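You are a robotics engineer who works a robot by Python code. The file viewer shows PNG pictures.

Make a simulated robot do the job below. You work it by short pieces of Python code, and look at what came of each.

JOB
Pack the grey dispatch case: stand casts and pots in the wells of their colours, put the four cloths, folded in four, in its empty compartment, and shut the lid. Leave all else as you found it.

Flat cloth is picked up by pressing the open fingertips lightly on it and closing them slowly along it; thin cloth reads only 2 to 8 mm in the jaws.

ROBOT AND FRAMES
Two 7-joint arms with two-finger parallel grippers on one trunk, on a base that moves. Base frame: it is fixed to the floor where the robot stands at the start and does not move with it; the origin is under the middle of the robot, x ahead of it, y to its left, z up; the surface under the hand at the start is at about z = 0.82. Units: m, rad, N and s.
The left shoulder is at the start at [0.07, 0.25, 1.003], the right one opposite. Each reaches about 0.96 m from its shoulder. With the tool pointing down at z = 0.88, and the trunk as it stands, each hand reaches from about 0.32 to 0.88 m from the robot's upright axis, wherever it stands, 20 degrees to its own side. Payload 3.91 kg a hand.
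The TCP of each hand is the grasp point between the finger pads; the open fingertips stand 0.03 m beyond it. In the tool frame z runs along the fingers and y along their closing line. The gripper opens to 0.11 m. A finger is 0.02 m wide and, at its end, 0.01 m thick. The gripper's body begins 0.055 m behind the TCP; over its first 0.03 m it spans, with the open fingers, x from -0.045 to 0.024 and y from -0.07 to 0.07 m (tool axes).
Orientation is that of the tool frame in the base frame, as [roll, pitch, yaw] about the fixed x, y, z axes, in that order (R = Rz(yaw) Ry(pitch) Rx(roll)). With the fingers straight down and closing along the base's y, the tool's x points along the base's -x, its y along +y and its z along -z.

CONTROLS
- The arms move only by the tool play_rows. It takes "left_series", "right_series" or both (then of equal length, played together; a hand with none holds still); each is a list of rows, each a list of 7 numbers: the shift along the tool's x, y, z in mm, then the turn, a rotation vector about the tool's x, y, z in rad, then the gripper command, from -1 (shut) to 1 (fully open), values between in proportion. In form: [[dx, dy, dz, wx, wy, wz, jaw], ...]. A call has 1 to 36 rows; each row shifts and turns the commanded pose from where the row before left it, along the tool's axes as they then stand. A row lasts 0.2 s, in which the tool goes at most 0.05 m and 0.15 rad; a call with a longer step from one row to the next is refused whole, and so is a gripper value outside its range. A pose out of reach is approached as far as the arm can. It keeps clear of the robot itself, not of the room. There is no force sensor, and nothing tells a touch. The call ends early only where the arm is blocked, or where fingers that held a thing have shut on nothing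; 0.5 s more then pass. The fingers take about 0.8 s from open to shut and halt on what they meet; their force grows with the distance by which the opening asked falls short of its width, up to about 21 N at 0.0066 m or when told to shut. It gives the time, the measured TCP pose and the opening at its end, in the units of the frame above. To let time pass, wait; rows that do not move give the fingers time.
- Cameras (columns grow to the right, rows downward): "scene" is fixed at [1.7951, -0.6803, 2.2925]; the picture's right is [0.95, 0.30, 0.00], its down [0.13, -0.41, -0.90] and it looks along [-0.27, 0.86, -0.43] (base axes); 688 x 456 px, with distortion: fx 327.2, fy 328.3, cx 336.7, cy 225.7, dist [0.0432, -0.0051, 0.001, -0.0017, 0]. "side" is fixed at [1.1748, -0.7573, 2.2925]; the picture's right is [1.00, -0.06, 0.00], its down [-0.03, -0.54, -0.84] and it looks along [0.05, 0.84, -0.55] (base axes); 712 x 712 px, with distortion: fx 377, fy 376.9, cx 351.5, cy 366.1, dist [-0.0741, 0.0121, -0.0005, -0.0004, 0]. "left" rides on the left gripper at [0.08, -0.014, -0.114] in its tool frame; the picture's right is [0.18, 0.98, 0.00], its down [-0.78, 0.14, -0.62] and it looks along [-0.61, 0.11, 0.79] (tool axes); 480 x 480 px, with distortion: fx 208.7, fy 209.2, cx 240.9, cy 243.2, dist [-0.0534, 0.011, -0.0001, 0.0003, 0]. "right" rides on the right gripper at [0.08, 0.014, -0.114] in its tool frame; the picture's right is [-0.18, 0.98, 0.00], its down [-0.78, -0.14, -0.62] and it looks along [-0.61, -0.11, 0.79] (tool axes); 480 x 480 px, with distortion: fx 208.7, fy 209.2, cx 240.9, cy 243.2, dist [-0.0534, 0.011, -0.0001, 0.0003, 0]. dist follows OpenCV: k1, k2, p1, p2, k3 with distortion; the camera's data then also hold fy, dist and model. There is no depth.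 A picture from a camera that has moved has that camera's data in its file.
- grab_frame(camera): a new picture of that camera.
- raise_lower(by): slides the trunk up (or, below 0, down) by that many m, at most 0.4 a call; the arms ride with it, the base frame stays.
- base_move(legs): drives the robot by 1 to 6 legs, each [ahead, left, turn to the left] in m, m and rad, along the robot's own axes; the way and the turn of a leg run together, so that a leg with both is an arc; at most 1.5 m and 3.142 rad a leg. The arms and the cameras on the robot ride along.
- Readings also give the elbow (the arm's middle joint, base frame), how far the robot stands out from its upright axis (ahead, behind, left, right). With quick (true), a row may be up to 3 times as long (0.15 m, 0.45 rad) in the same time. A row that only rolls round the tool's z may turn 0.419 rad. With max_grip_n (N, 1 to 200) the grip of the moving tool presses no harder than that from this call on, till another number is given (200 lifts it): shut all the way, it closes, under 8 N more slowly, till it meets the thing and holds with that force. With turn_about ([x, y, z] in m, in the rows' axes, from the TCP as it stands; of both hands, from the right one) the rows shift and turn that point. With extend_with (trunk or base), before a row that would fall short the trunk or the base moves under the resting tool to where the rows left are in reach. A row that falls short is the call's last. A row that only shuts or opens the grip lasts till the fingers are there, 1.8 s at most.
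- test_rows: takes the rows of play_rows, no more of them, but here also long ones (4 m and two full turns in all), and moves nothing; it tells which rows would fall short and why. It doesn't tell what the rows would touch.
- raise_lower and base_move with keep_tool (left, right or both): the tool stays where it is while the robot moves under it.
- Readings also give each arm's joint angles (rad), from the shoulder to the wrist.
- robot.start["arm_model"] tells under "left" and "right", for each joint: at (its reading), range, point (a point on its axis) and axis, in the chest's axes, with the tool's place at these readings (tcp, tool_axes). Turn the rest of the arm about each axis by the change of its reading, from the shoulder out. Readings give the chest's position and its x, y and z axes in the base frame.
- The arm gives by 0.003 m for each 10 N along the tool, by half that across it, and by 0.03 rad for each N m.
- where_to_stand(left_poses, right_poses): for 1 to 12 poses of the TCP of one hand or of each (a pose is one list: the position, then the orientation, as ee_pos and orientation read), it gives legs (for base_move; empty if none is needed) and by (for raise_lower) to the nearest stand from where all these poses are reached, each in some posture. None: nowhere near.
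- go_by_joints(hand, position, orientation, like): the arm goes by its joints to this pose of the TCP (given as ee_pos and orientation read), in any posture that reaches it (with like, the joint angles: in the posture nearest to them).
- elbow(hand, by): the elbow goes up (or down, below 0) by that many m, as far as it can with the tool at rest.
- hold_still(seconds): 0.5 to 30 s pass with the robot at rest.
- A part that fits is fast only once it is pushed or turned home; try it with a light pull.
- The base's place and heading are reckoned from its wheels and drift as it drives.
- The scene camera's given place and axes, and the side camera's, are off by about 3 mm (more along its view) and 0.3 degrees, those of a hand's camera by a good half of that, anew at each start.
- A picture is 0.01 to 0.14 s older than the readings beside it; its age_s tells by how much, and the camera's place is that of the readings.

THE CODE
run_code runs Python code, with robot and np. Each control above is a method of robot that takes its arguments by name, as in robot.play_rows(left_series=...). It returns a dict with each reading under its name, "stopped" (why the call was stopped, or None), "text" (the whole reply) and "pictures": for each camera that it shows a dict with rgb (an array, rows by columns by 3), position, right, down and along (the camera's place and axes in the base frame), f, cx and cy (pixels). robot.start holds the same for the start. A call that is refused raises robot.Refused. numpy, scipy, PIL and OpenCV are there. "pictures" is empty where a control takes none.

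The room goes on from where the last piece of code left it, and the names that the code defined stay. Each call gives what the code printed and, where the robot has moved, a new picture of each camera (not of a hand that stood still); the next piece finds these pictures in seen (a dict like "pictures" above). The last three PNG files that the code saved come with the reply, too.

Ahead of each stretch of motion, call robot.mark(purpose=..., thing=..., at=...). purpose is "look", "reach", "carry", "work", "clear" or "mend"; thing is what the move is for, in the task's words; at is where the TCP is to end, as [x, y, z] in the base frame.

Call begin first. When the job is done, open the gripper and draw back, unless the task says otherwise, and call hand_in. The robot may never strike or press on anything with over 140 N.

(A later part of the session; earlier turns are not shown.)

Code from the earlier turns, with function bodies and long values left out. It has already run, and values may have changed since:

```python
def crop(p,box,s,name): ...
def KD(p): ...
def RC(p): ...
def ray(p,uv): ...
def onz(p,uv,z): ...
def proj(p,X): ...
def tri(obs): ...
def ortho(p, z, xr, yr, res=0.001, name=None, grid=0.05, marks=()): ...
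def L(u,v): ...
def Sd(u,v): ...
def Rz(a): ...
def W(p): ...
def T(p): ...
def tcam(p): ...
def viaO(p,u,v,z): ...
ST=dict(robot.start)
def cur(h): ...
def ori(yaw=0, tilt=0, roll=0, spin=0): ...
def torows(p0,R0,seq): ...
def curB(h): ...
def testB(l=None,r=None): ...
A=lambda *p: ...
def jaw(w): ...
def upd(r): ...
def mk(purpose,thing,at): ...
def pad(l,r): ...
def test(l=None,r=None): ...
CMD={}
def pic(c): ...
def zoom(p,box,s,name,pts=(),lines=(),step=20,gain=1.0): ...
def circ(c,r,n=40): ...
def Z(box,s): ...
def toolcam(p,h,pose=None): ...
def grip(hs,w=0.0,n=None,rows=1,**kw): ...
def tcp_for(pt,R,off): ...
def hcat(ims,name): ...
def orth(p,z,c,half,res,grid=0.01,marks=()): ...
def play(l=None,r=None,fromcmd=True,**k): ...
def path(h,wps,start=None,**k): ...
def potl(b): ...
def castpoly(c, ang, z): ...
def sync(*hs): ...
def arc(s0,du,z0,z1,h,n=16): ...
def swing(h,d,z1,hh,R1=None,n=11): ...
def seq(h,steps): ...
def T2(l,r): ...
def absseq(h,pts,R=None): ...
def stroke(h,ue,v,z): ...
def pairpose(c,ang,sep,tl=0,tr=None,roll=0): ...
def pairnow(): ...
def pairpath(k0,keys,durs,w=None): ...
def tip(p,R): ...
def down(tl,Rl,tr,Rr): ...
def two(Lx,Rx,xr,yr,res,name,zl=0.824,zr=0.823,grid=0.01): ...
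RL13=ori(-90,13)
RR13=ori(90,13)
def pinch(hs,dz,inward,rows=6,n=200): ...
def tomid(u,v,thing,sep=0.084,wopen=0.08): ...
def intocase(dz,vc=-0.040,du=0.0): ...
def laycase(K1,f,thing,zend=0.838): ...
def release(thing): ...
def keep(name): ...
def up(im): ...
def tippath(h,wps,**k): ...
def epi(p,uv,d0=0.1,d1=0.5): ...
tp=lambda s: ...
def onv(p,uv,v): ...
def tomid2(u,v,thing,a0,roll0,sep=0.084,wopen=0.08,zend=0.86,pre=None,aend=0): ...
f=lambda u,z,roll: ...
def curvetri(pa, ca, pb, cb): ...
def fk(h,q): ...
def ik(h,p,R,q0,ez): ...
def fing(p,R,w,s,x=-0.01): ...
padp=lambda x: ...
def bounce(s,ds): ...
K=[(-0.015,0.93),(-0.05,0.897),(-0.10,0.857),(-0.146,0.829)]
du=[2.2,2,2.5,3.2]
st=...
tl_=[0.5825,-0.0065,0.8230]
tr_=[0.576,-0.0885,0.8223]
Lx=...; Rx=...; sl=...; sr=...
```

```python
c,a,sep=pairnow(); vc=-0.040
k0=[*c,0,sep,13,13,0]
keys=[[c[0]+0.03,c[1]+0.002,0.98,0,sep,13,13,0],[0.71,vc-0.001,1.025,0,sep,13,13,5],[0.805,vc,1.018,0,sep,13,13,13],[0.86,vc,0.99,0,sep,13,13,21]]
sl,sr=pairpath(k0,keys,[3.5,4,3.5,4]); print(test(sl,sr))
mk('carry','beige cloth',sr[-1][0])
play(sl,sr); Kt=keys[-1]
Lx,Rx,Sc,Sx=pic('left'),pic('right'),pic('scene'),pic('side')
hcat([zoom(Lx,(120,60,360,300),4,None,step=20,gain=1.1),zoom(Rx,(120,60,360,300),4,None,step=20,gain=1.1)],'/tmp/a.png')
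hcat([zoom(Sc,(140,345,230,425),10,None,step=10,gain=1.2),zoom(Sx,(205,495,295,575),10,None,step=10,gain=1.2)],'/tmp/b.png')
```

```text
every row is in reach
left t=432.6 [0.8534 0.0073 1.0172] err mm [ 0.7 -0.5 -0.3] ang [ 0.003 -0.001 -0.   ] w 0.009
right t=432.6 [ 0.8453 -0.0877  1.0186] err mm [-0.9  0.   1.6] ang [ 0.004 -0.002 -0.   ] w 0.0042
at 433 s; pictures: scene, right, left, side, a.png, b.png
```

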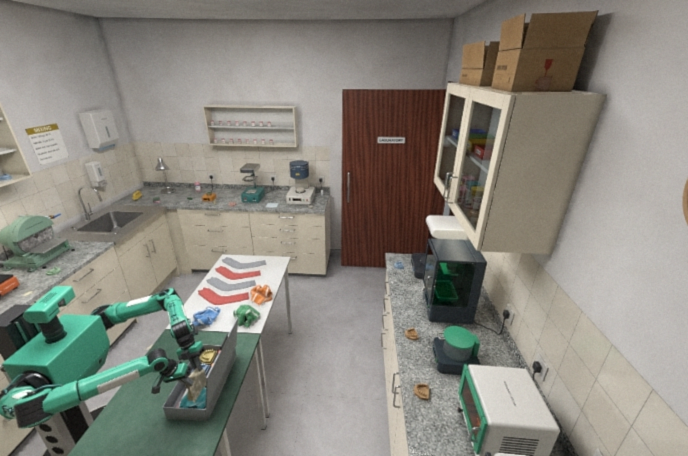

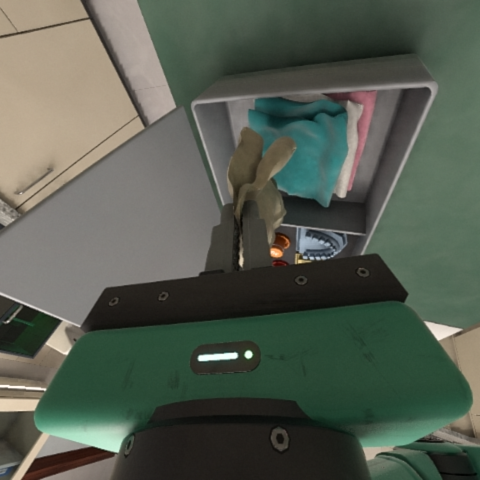

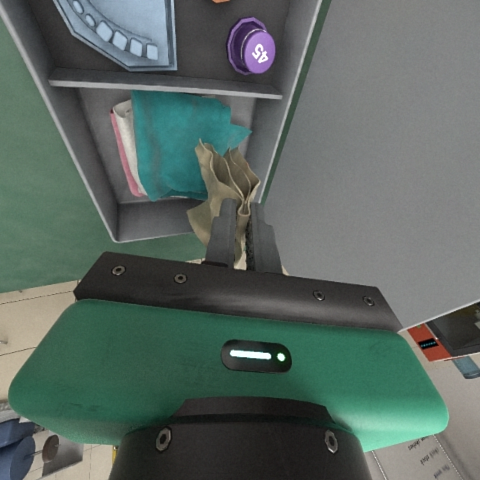

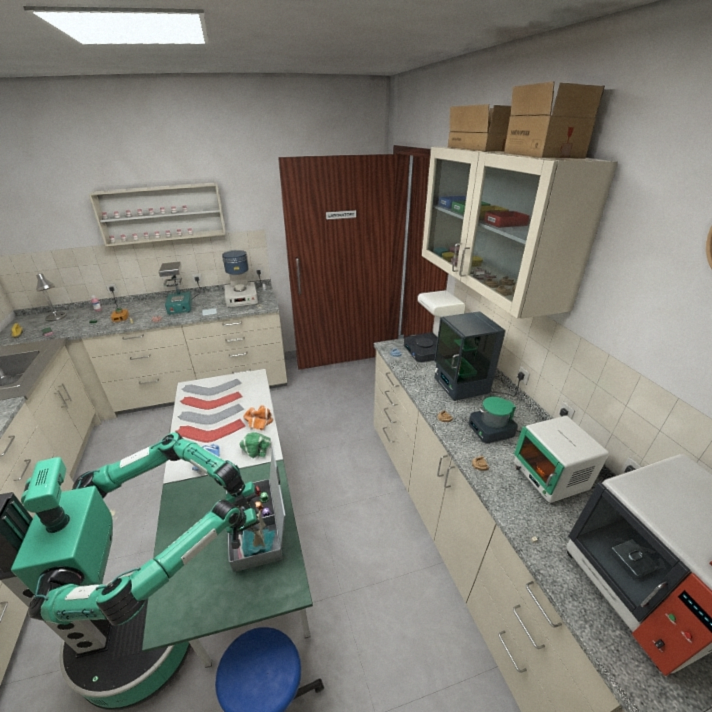

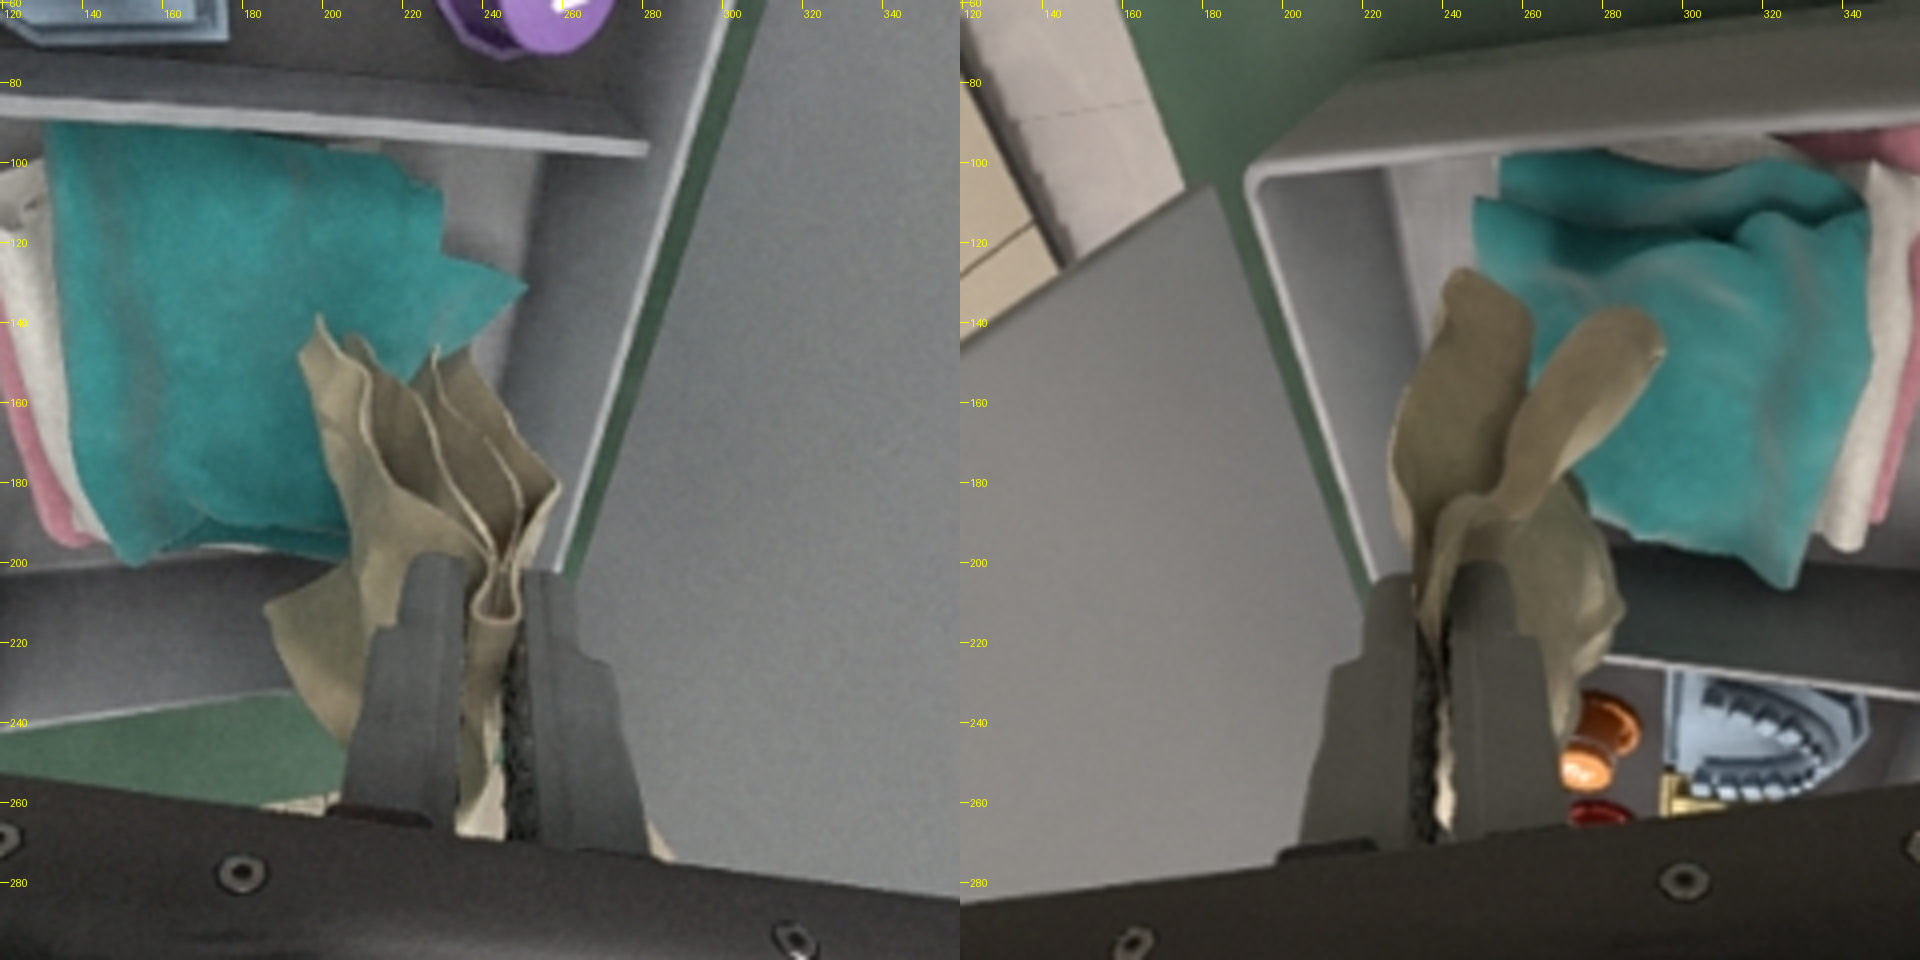

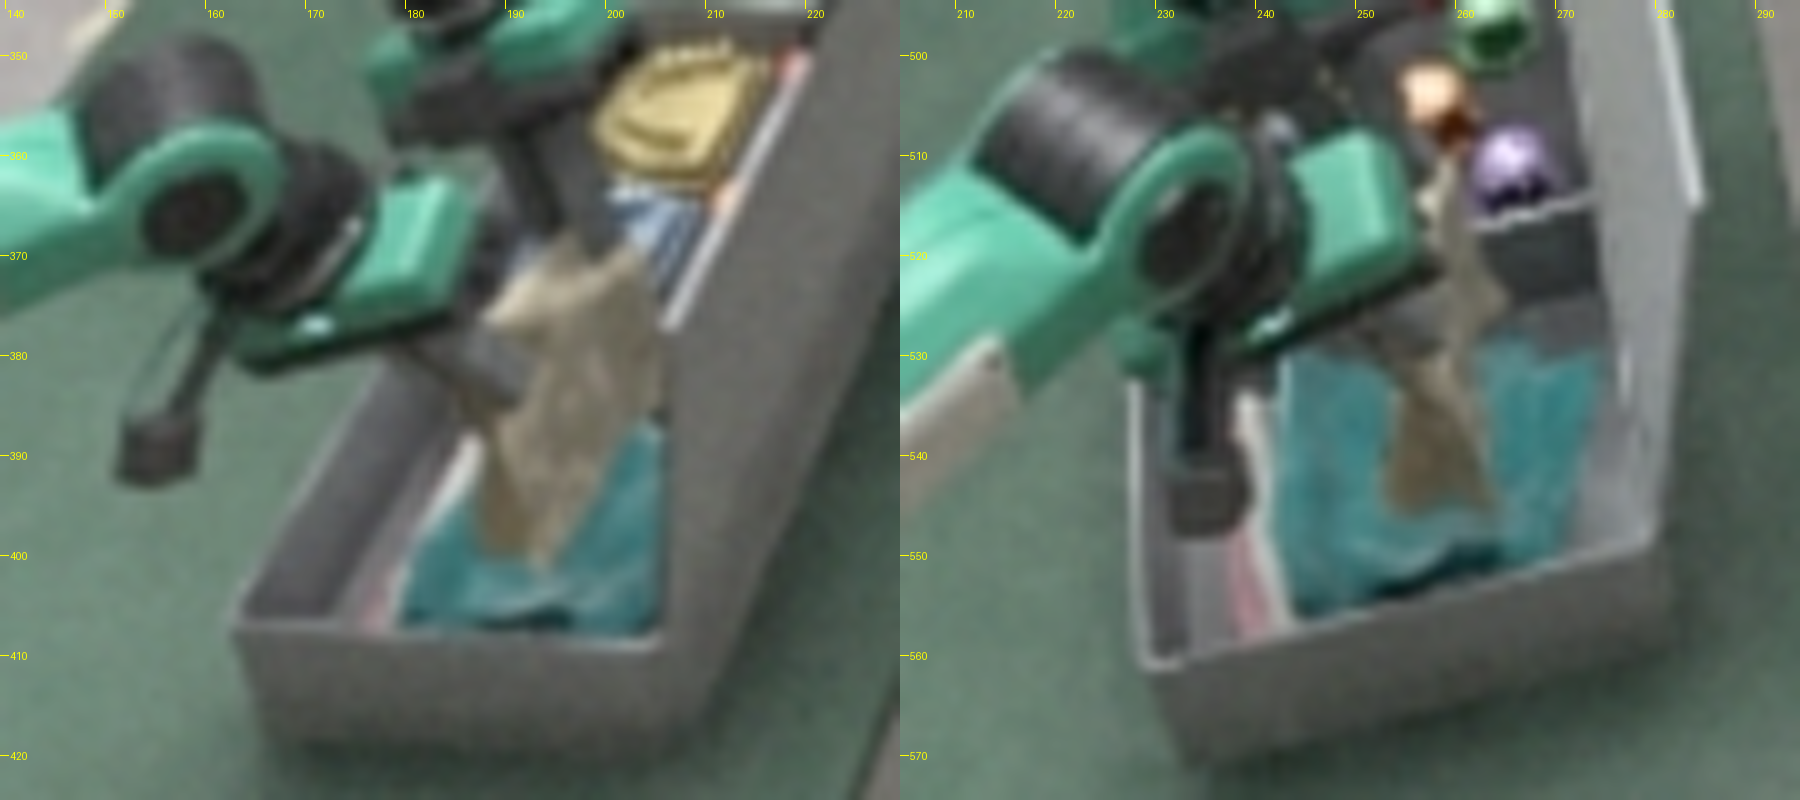

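```python
print('near R',tri([(Rx,(294,143)),(Lx,(185.5,211))]),'far R',tri([(Rx,(245,126)),(Sc,(194,402)),(Sx,(264.5,547))]))
vc=-0.040
f=lambda u,z,roll:[u,vc,z,0,sep,13,13,roll]
keys=[f(0.887,0.982,27),f(0.903,0.965,31),f(0.897,0.949,32),f(0.872,0.934,31),f(0.845,0.913,25),f(0.823,0.892,15),f(0.808,0.877,4)]
sl,sr=pairpath(Kt,keys,[2.3,2,1.5,1.5,2,2,3]); print(test(sl,sr))
mk('carry','beige cloth',sr[-1][0])
play(sl,sr); Kt=keys[-1]
Lx,Rx,Sc,Sx=pic('left'),pic('right'),pic('scene'),pic('side')
hcat([zoom(Lx,(130,90,400,330),3.5,None,step=20,gain=1.2),zoom(Rx,(80,90,350,330),3.5,None,step=20,gain=1.2)],'/tmp/a.png')
```

```text
near R (array([ 0.83289748, -0.08551968,  0.89340402]), [array([-1.8,  0.1]), array([-1.4, -0. ])]) far R (array([ 0.87420483, -0.11167246,  0.91596187]), [array([-3.,  2.]), array([-0.3,  2.3]), array([-1.3, -1.7])])
every row is in reach
left t=436.8 [0.8092 0.0076 0.9062] err mm [-0.1 -0.1 -0.2] ang [0.001 0.002 0.002] w 0.0083
right t=436.8 [ 0.8021 -0.0878  0.9074] err mm [-0.6 -0.   1.5] ang [ 0.001 -0.002 -0.006] w 0.0041
at 437 s; pictures: scene, right, left, side, a.png
```

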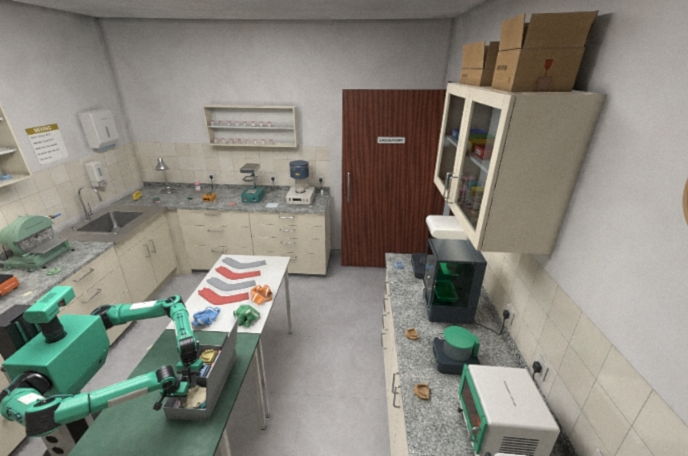

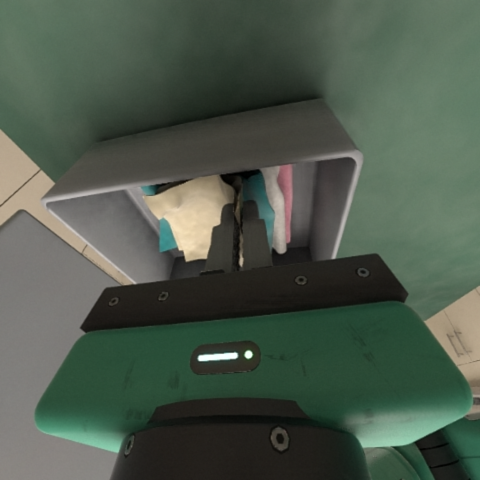

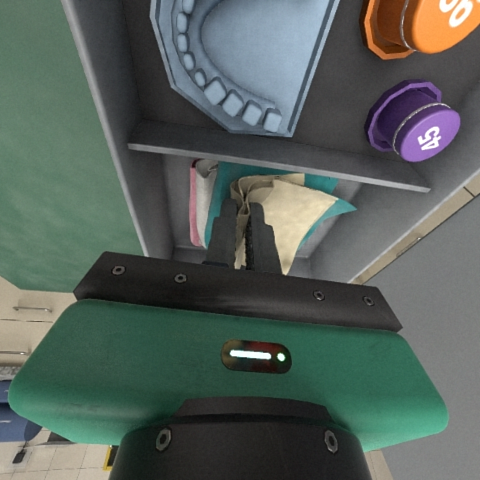

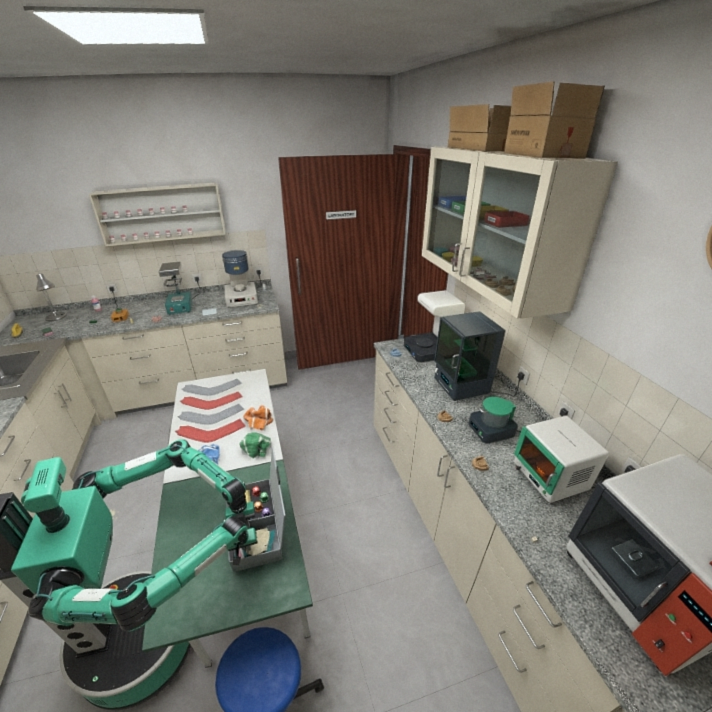

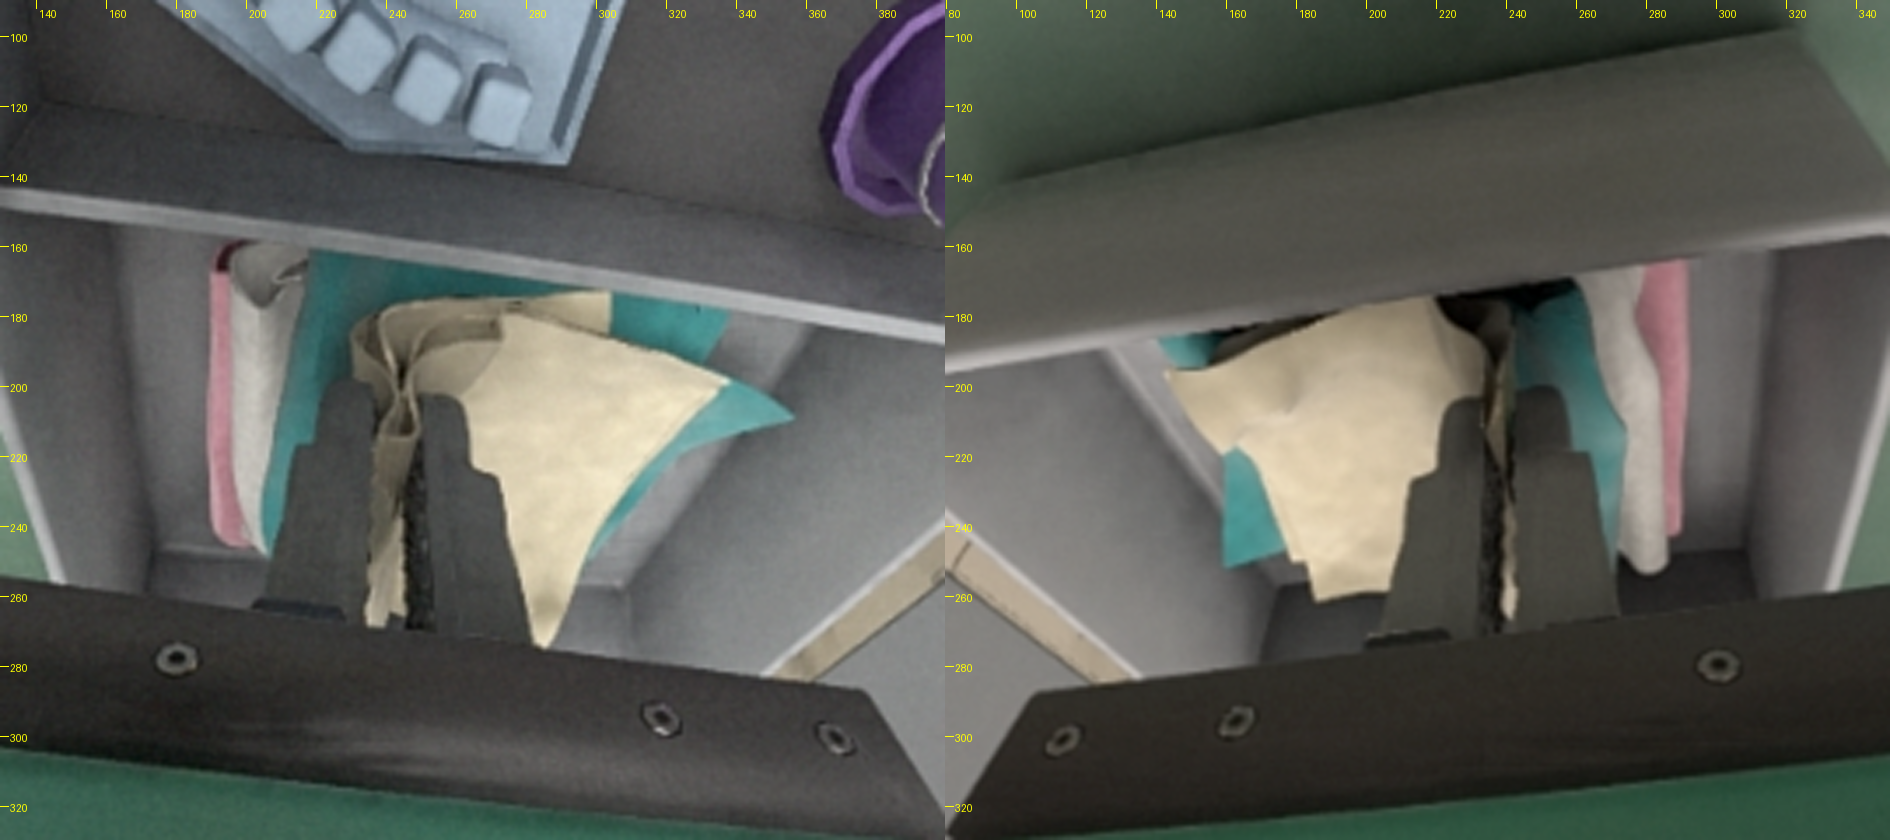

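```python
st=[((-0.004,0,0),0.015),((-0.011,0,0),0.023),((-0.019,0,0.001),0.027),((-0.027,0,0.006),0.027),((-0.029,0,0.022),0.027),((-0.029,0,0.05),0.027),((-0.027,0,0.08),0.027),((-0.025,0,0.095),0.027)]
mk('clear','beige cloth',CMD['right'][0]+[-0.025,0,0.095])
play(seq('left',st),seq('right',st),check=False)
Lx,Rx,Sc,Sx=pic('left'),pic('right'),pic('scene'),pic('side')
hcat([zoom(Lx,(160,80,380,270),4.3,None,step=20,gain=1.1),zoom(Rx,(90,80,310,270),4.3,None,step=20,gain=1.1)],'/tmp/a.png')
hcat([zoom(Sc,(150,360,230,430),11,None,step=10,gain=1.1),zoom(Sx,(215,505,295,575),11,None,step=10,gain=1.1)],'/tmp/b.png')
```

```text
left t=438.9 [0.7853 0.0076 1.0015] err mm [ 1.1 -0.2  0.1] ang [0.001 0.008 0.003] w 0.0272
right t=438.9 [ 0.7769 -0.0873  1.0014] err mm [-0.8  0.5  0.5] ang [ 0.003 -0.004 -0.006] w 0.0273
at 439 s; pictures: scene, right, left, side, a.png, b.png
```

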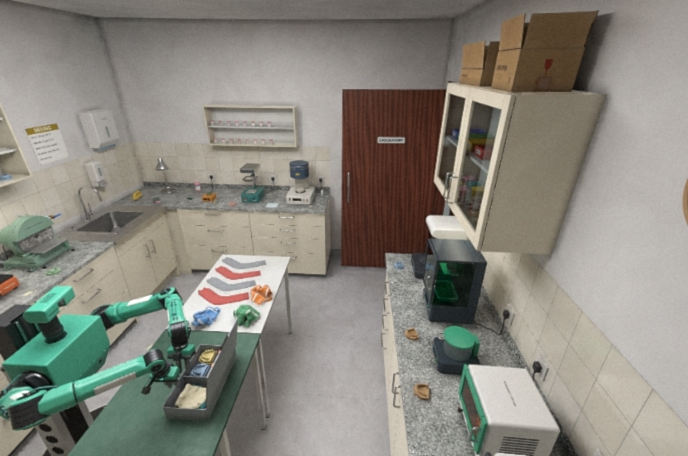

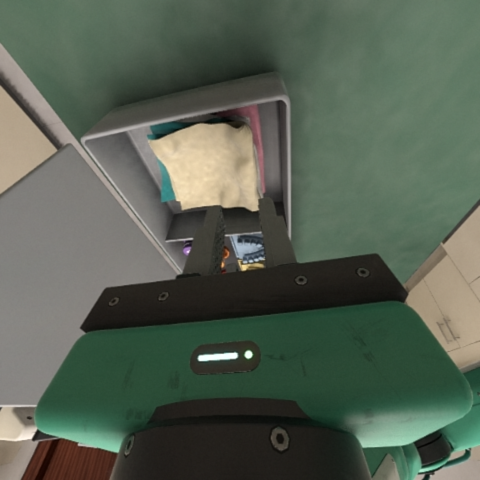

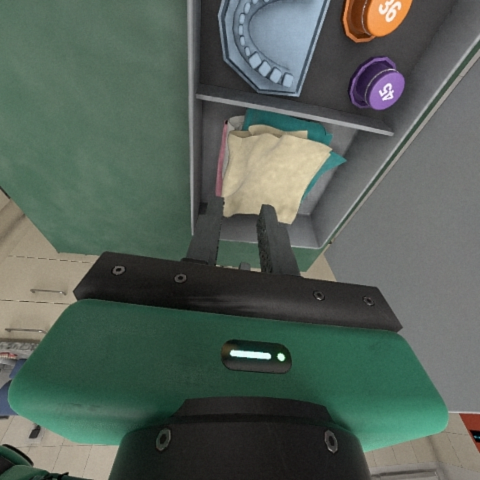

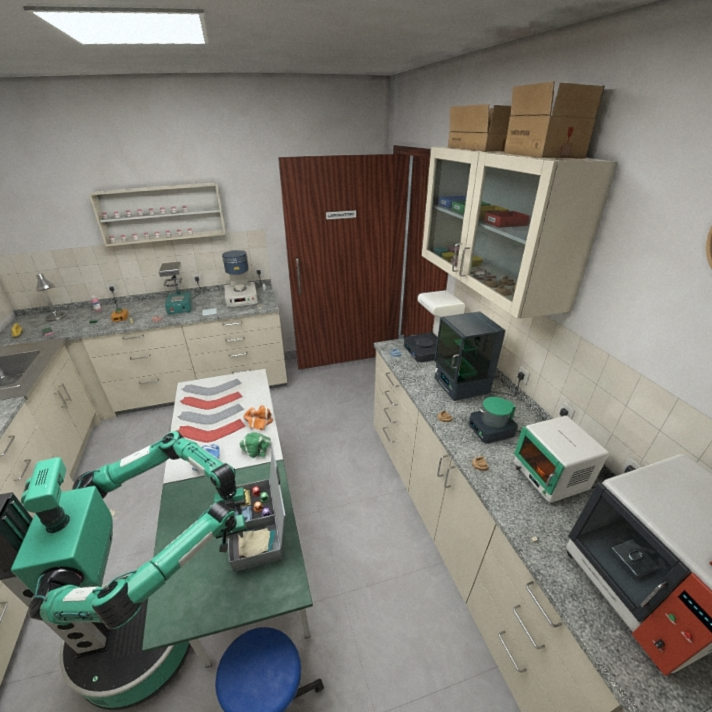

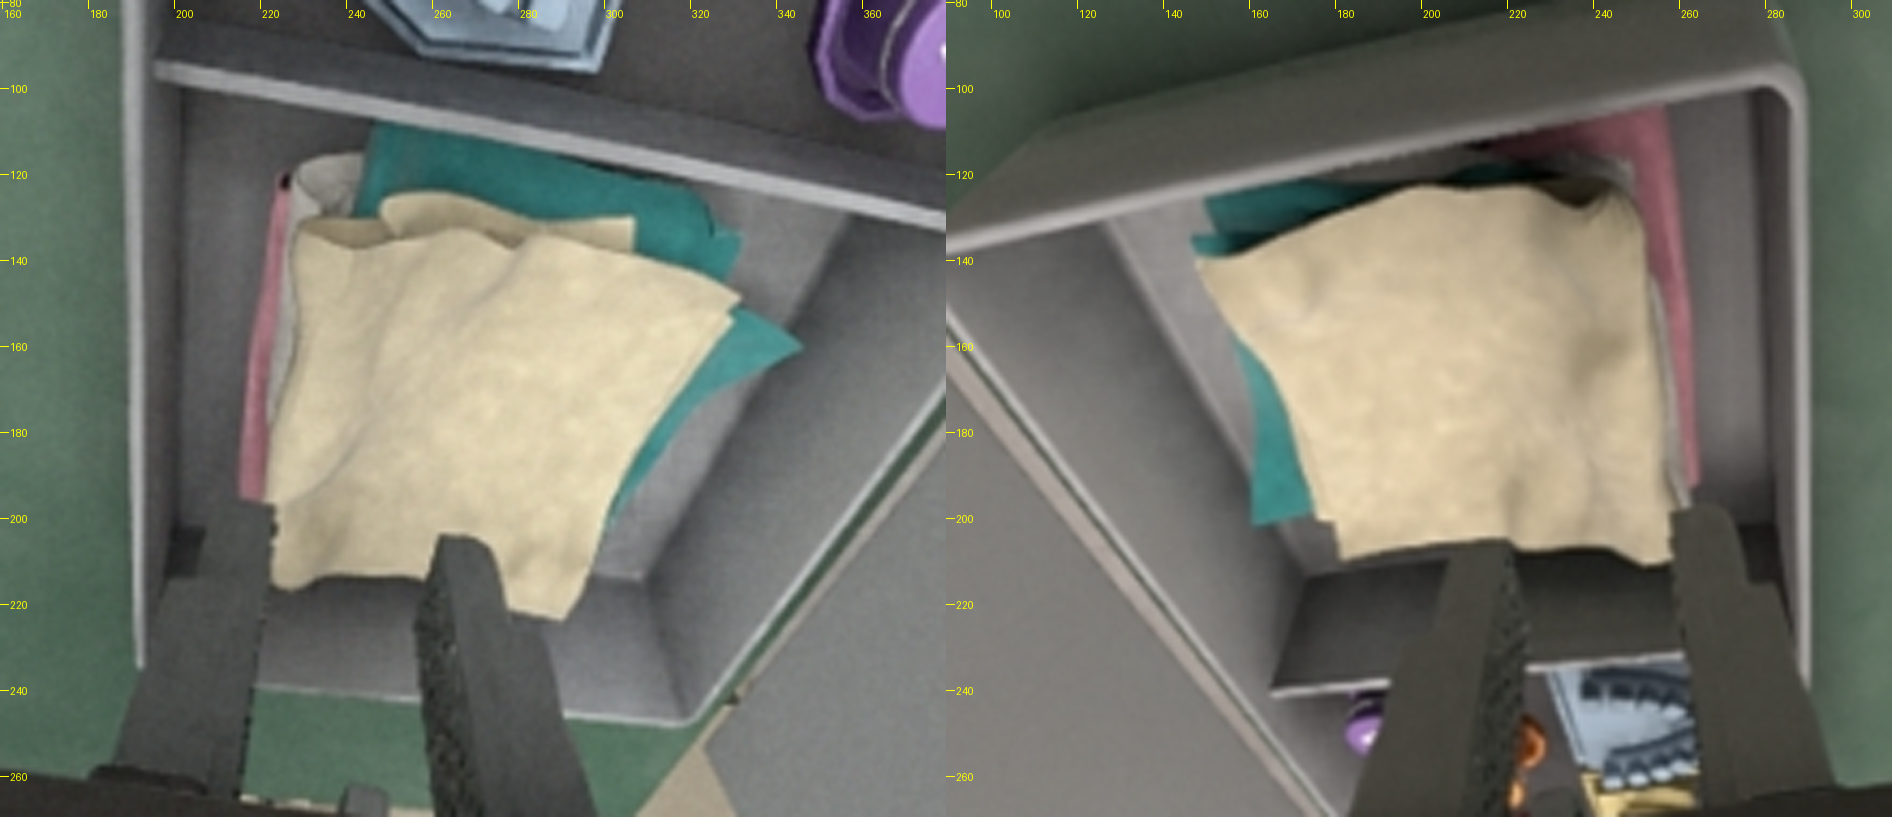

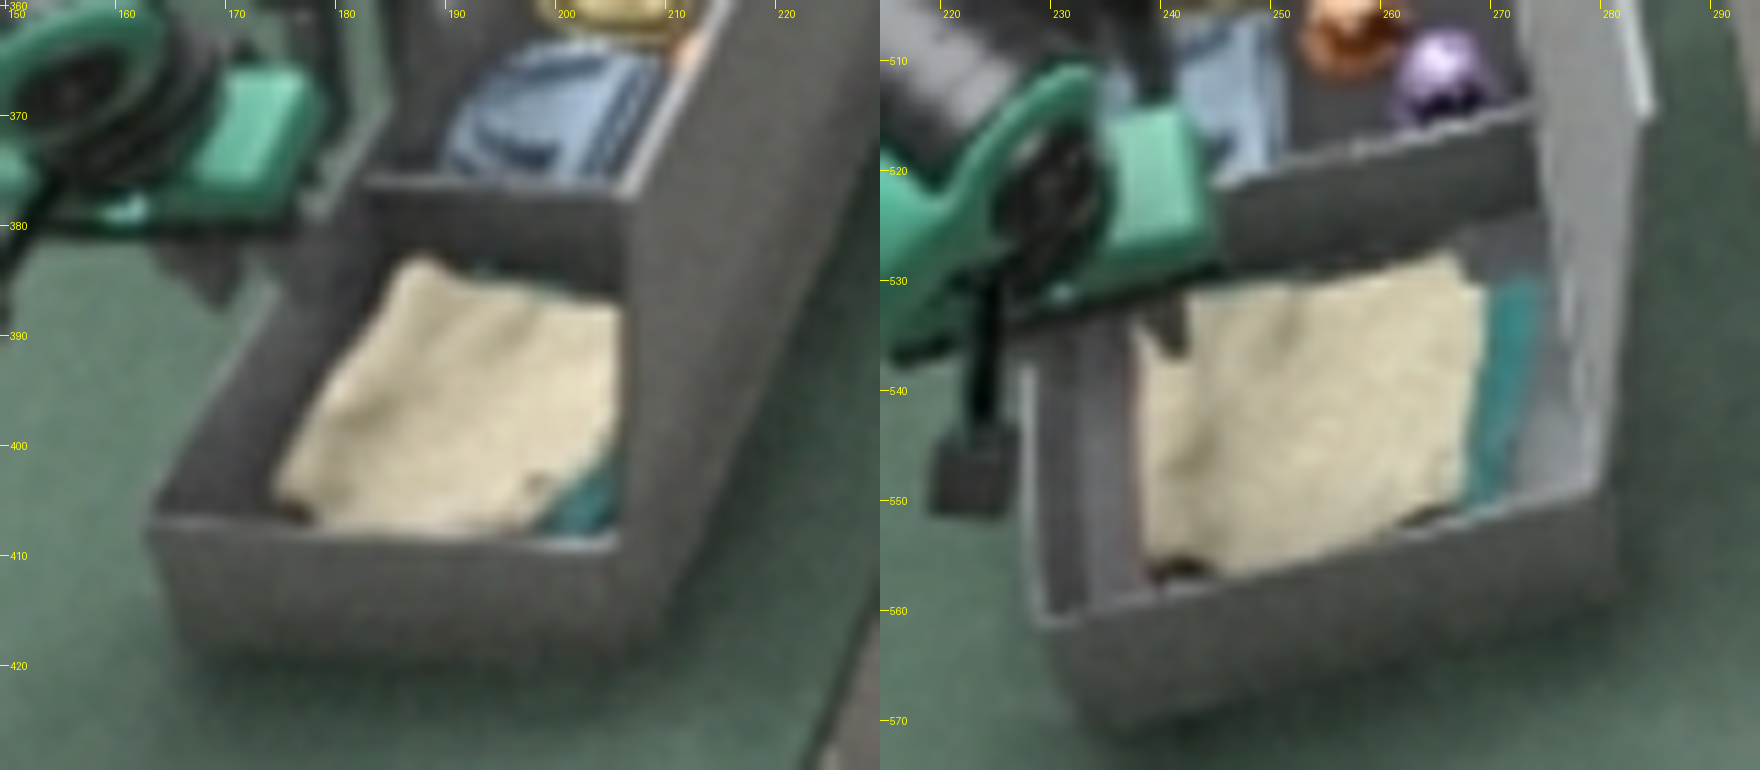

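```python
print('far L top',tri([(Lx,(331.5,149)),(Rx,(175.5,200))]))
print('far L low',tri([(Lx,(307,130)),(Rx,(181,209.5))]))
print('far R',tri([(Lx,(290,223.5)),(Rx,(148,140))]))
print('crease L',tri([(Lx,(231,132)),(Rx,(255,210))]))
print('crease R',tri([(Lx,(225,216)),(Rx,(243,124))]))
print('rim corner',tri([(Lx,(319,247)),(Rx,(82,141))]))
hcat([zoom(Sc,(180,305,260,430),7.5,None,step=10,gain=1.3),zoom(Sx,(245,435,315,570),7,None,step=10,gain=1.3)],'/tmp/b.png')
hcat([zoom(Lx,(280,0,480,480),2,None,step=40,gain=1.3),zoom(Rx,(0,100,240,480),2.5,None,step=40,gain=1.3)],'/tmp/a.png')
```

```text
far L top (array([0.90630115, 0.00351376, 0.83655262]), [array([-1.2, -0.5]), array([-0.9,  0.4])])
far L low (array([0.88247804, 0.01657315, 0.84112777]), [array([11.8,  6.6]), array([ 9.9, -2.8])])
far R (array([ 0.88400441, -0.10558864,  0.86803971]), [array([-1.3, -0.7]), array([-2. ,  0.8])])
crease L (array([0.77734323, 0.01453472, 0.86838338]), [array([1.1, 0.3]), array([ 0.8, -0.1])])
crease R (array([ 0.77999416, -0.10462935,  0.86999956]), [array([-3. , -0.5]), array([-4.4,  0.9])])
rim corner (array([ 0.93794751, -0.12661569,  0.89186869]), [array([-0.8, -0.6]), array([-1.5,  0.7])])
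at 439 s; pictures: b.png, a.png
```

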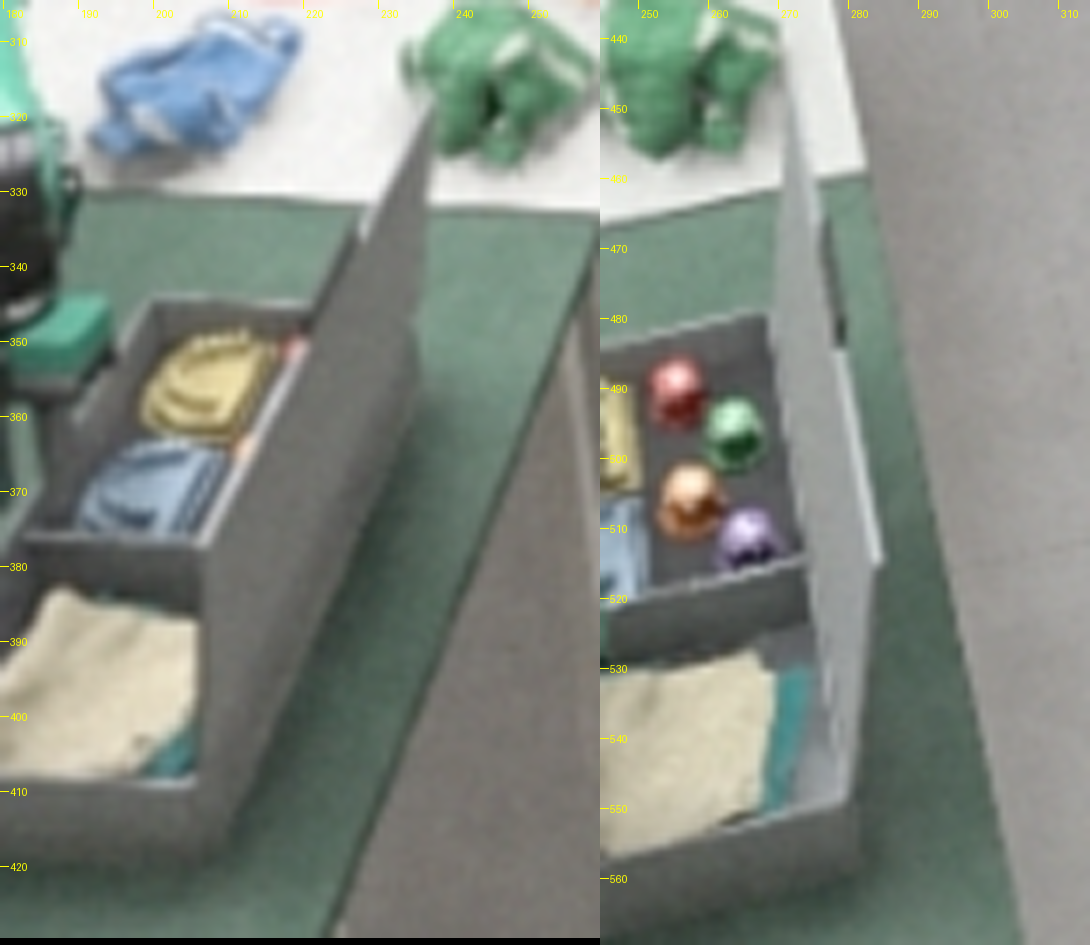

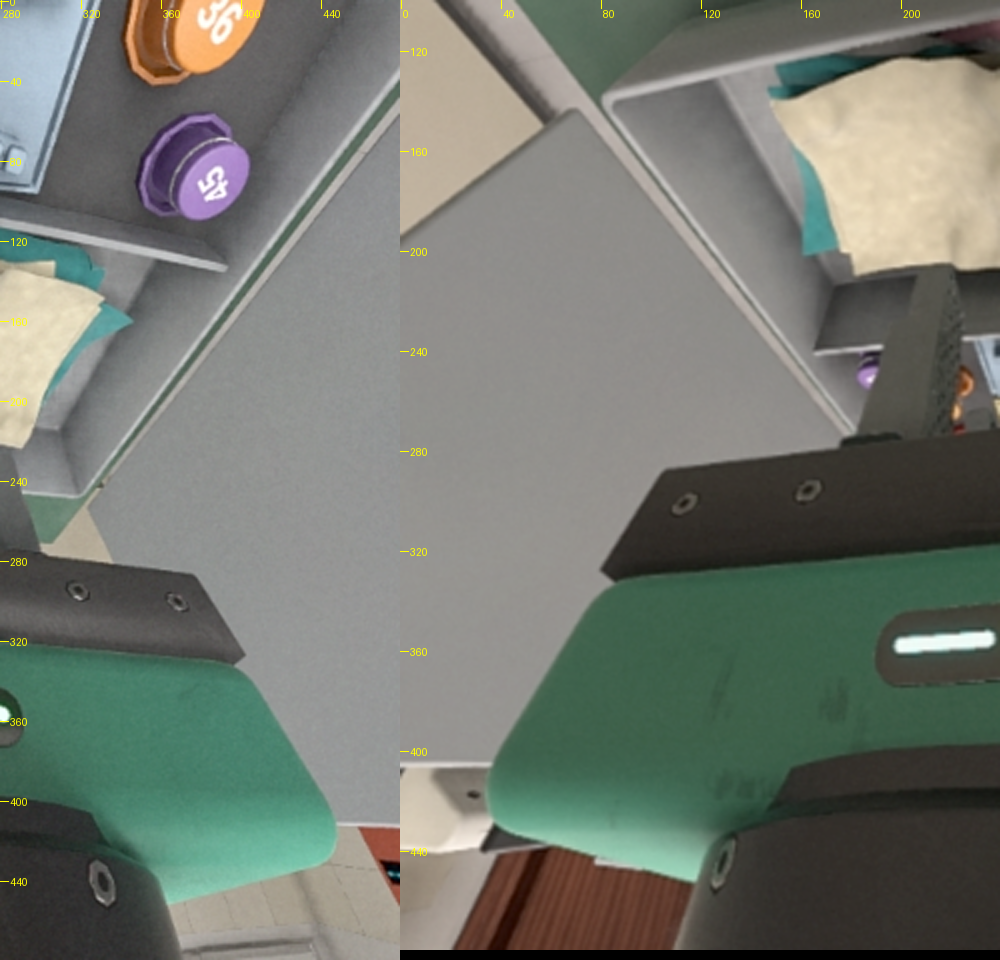

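```python
print('bottom R',tri([(Lx,(323.5,253)),(Rx,(70,143))]))
print('top R',tri([(Sc,(207,377)),(Sx,(284,515))]),onv(Sc,(207,377),-0.133),onv(Sx,(284,515),-0.133))
print('top L',onv(Sc,(236.5,318),0.235))
print('tab',tri([(Sc,(219.5,349)),(Sx,(279,484))]),tri([(Sc,(227,335)),(Sx,(276.5,466))]))
def onu(p,uv,u):
    d=ray(p,uv); o=p['position']; return o+d*(u-o[0])/d[0]
print('top edge L cam',[onu(Lx,(465,412.5),u).round(3) for u in (0.965,0.975,0.985)],'R cam',[onu(Rx,(15,404.5),u).round(3) for u in (0.965,0.975,0.985)])
print('side edge R cam',[onv(Rx,(0,194),v).round(3) for v in (-0.133,)],onv(Rx,(70,143),-0.133).round(3),'L cam',onv(Lx,(336,280),-0.128).round(3),onv(Lx,(323.5,253),-0.128).round(3))
RF=lambda t: ori(0,t,0,-90)
sync('left','right')
sl=tippath('left',[([0.83,0.04,1.09],RF(28),0.045),([0.925,0.05,1.125],RF(48),0.055),([0.97,0.05,1.075],RF(48)),([0.90,0.05,1.085],RF(48)),([0.80,0.05,1.035],RF(52)),([0.745,0.05,0.94],RF(62))])
print(len(sl),test(sl,None))
q=np.array(ST['left_joint angles'])
for i in range(0,len(sl),3):
    q,e,pts=ik('left',sl[i][0],sl[i][1],q,1.15); print(sl[i][0].round(3),q.round(2),round(e,4),pts[3].round(2))
print(ST['left_joint angles'],T(ST['left_elbow']))
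```

```text
bottom R (array([ 0.94472606, -0.12983119,  0.9003141 ]), [array([-1.1, -0.8]), array([-2.,  1.])])
top R (array([ 0.97329019, -0.13072723,  1.10957596]), [array([-0.5,  1.4]), array([-0.1, -1.5])]) [ 0.97811237 -0.133       1.12082178] [ 0.97275585 -0.133       1.10380144]
top L [0.96680403 0.235      1.10900251]
tab (array([9.74505724e-01, 7.86760385e-04, 1.12818788e+00]), [array([-0.4,  1.5]), array([-0.1, -1.6])]) (array([0.97630658, 0.08812494, 1.13131486]), [array([-0.2,  0.7]), array([-0.1, -0.8])])
top edge L cam [array([ 0.965, -0.052,  1.104]), array([ 0.975, -0.06 ,  1.105]), array([ 0.985, -0.068,  1.105])] R cam [array([ 0.965, -0.026,  1.102]), array([ 0.975, -0.019,  1.103]), array([ 0.985, -0.011,  1.103])]
side edge R cam [array([ 0.949, -0.133,  0.98 ])] [ 0.933 -0.133  0.909] L cam [ 0.951 -0.128  0.951] [ 0.945 -0.128  0.903]
19 every row is in reach
[0.788 0.011 1.015] [ 1.96  0.14 -1.69  1.09  1.97 -1.46 -0.62] 0.0 [0.54 0.34 1.15]
[0.804 0.033 1.091] [ 1.94  0.13 -1.44  1.1   1.55 -1.64 -0.59] 0.0 [0.54 0.33 1.15]
[0.853 0.047 1.136] [ 1.94  0.13 -1.4   1.1   1.22 -1.54 -0.62] 0.0 [0.54 0.33 1.15]
[0.943 0.05  1.102] [ 1.95  0.05 -1.65  0.86  1.28 -1.2  -0.69] 0.0 [0.54 0.3  1.15]
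[0.85 0.05 1.1 ] [ 1.95  0.22 -1.55  1.31  1.15 -1.38 -0.44] 0.0 [0.54 0.37 1.15]
[0.76  0.05  1.034] [ 1.97  0.33 -1.66  1.75  1.01 -1.41 -0.08] 0.0 [0.53 0.41 1.15]
[0.719 0.05  0.954] [ 1.98  0.3  -1.88  1.98  0.76 -1.42  0.27] 0.0 [0.53 0.4  1.15]
[1.883, 0.143, -1.588, 1.105, 1.908, -1.51, -0.595] [0.54768932 0.34205826 1.1251    ]
at 439 s; pictures: scene, side
```

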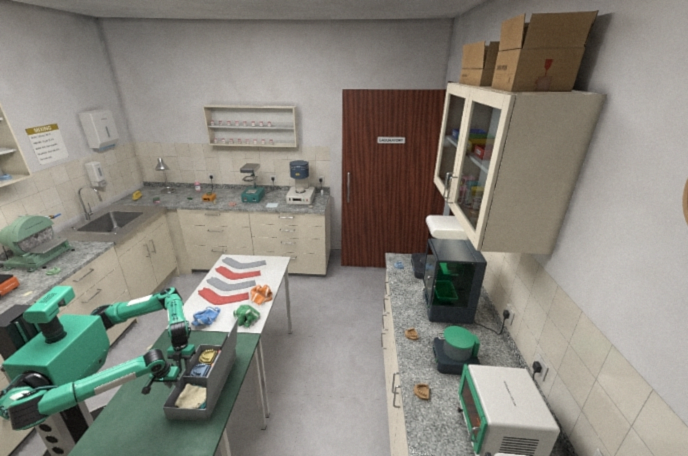

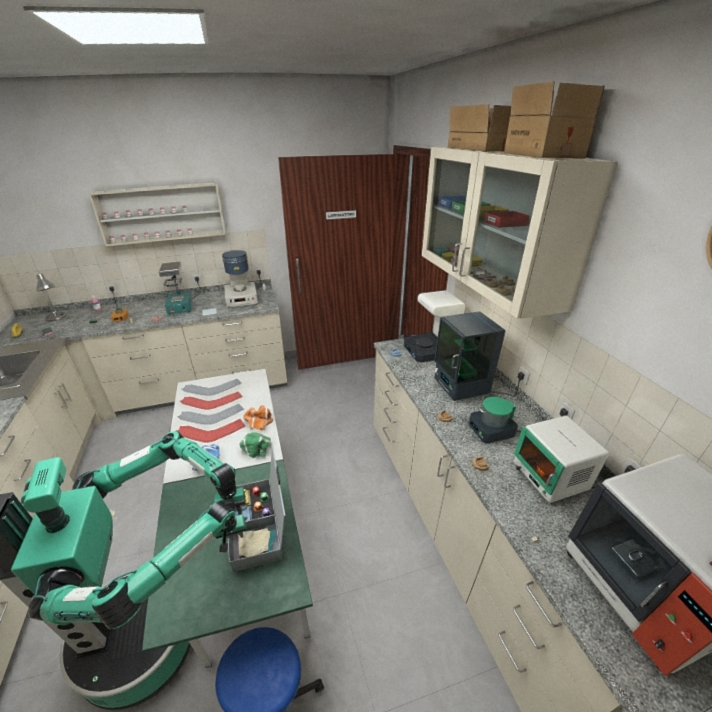

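```python
sl=tippath('left',[([0.835,0.03,1.075],RF(26),0.045),([0.918,0.05,1.135],RF(48),0.056)],durs=[5,5.5])
sr=path('right',[([0.72,-0.17,1.03],ori(90,24),0.06),([0.66,-0.24,1.02],ori(90,38),0.08)],durs=[5,5.5],n=len(sl))
print(len(sl),len(sr),test(sl,sr))
mk('reach','lid of the case',sl[-1][0])
play(sl,sr)
Lx,Rx,Sc,Sx=pic('left'),pic('right'),pic('scene'),pic('side')
print(ST['left_joint angles'],T(ST['left_elbow']),T(ST['right_elbow']))
lid=[[0.94,-0.13,0.902],[0.975,-0.13,1.105],[0.975,0.238,1.105],[0.94,0.238,0.902]]
dens=lambda P:[np.array(P[i])+(np.array(P[i+1])-P[i])*t for i in range(len(P)-1) for t in np.linspace(0,1,12)]
hcat([zoom(Lx,(140,0,480,340),2.8,None,step=20,gain=1.3,lines=[dens(lid)]),zoom(Rx,(0,60,340,400),2.8,None,step=20,gain=1.3)],'/tmp/a.png')
```

```text
11 11 every row is in reach
left t=441.7 [0.894  0.0496 1.1553] err mm [-1.7 -0.4  0.2] ang [ 0.002 -0.004 -0.001] w 0.0552
right t=441.7 [ 0.6598 -0.2404  1.0207] err mm [-0.2 -0.4  0.7] ang [-0.003  0.003  0.003] w 0.0803
[2.107, 0.11, -1.733, 1.025, 1.401, -1.244, -0.606] [0.51352426 0.32842783 1.2039    ] [ 0.33866385 -0.54063964  1.1229    ]
at 442 s; pictures: scene, right, left, side, a.png
```

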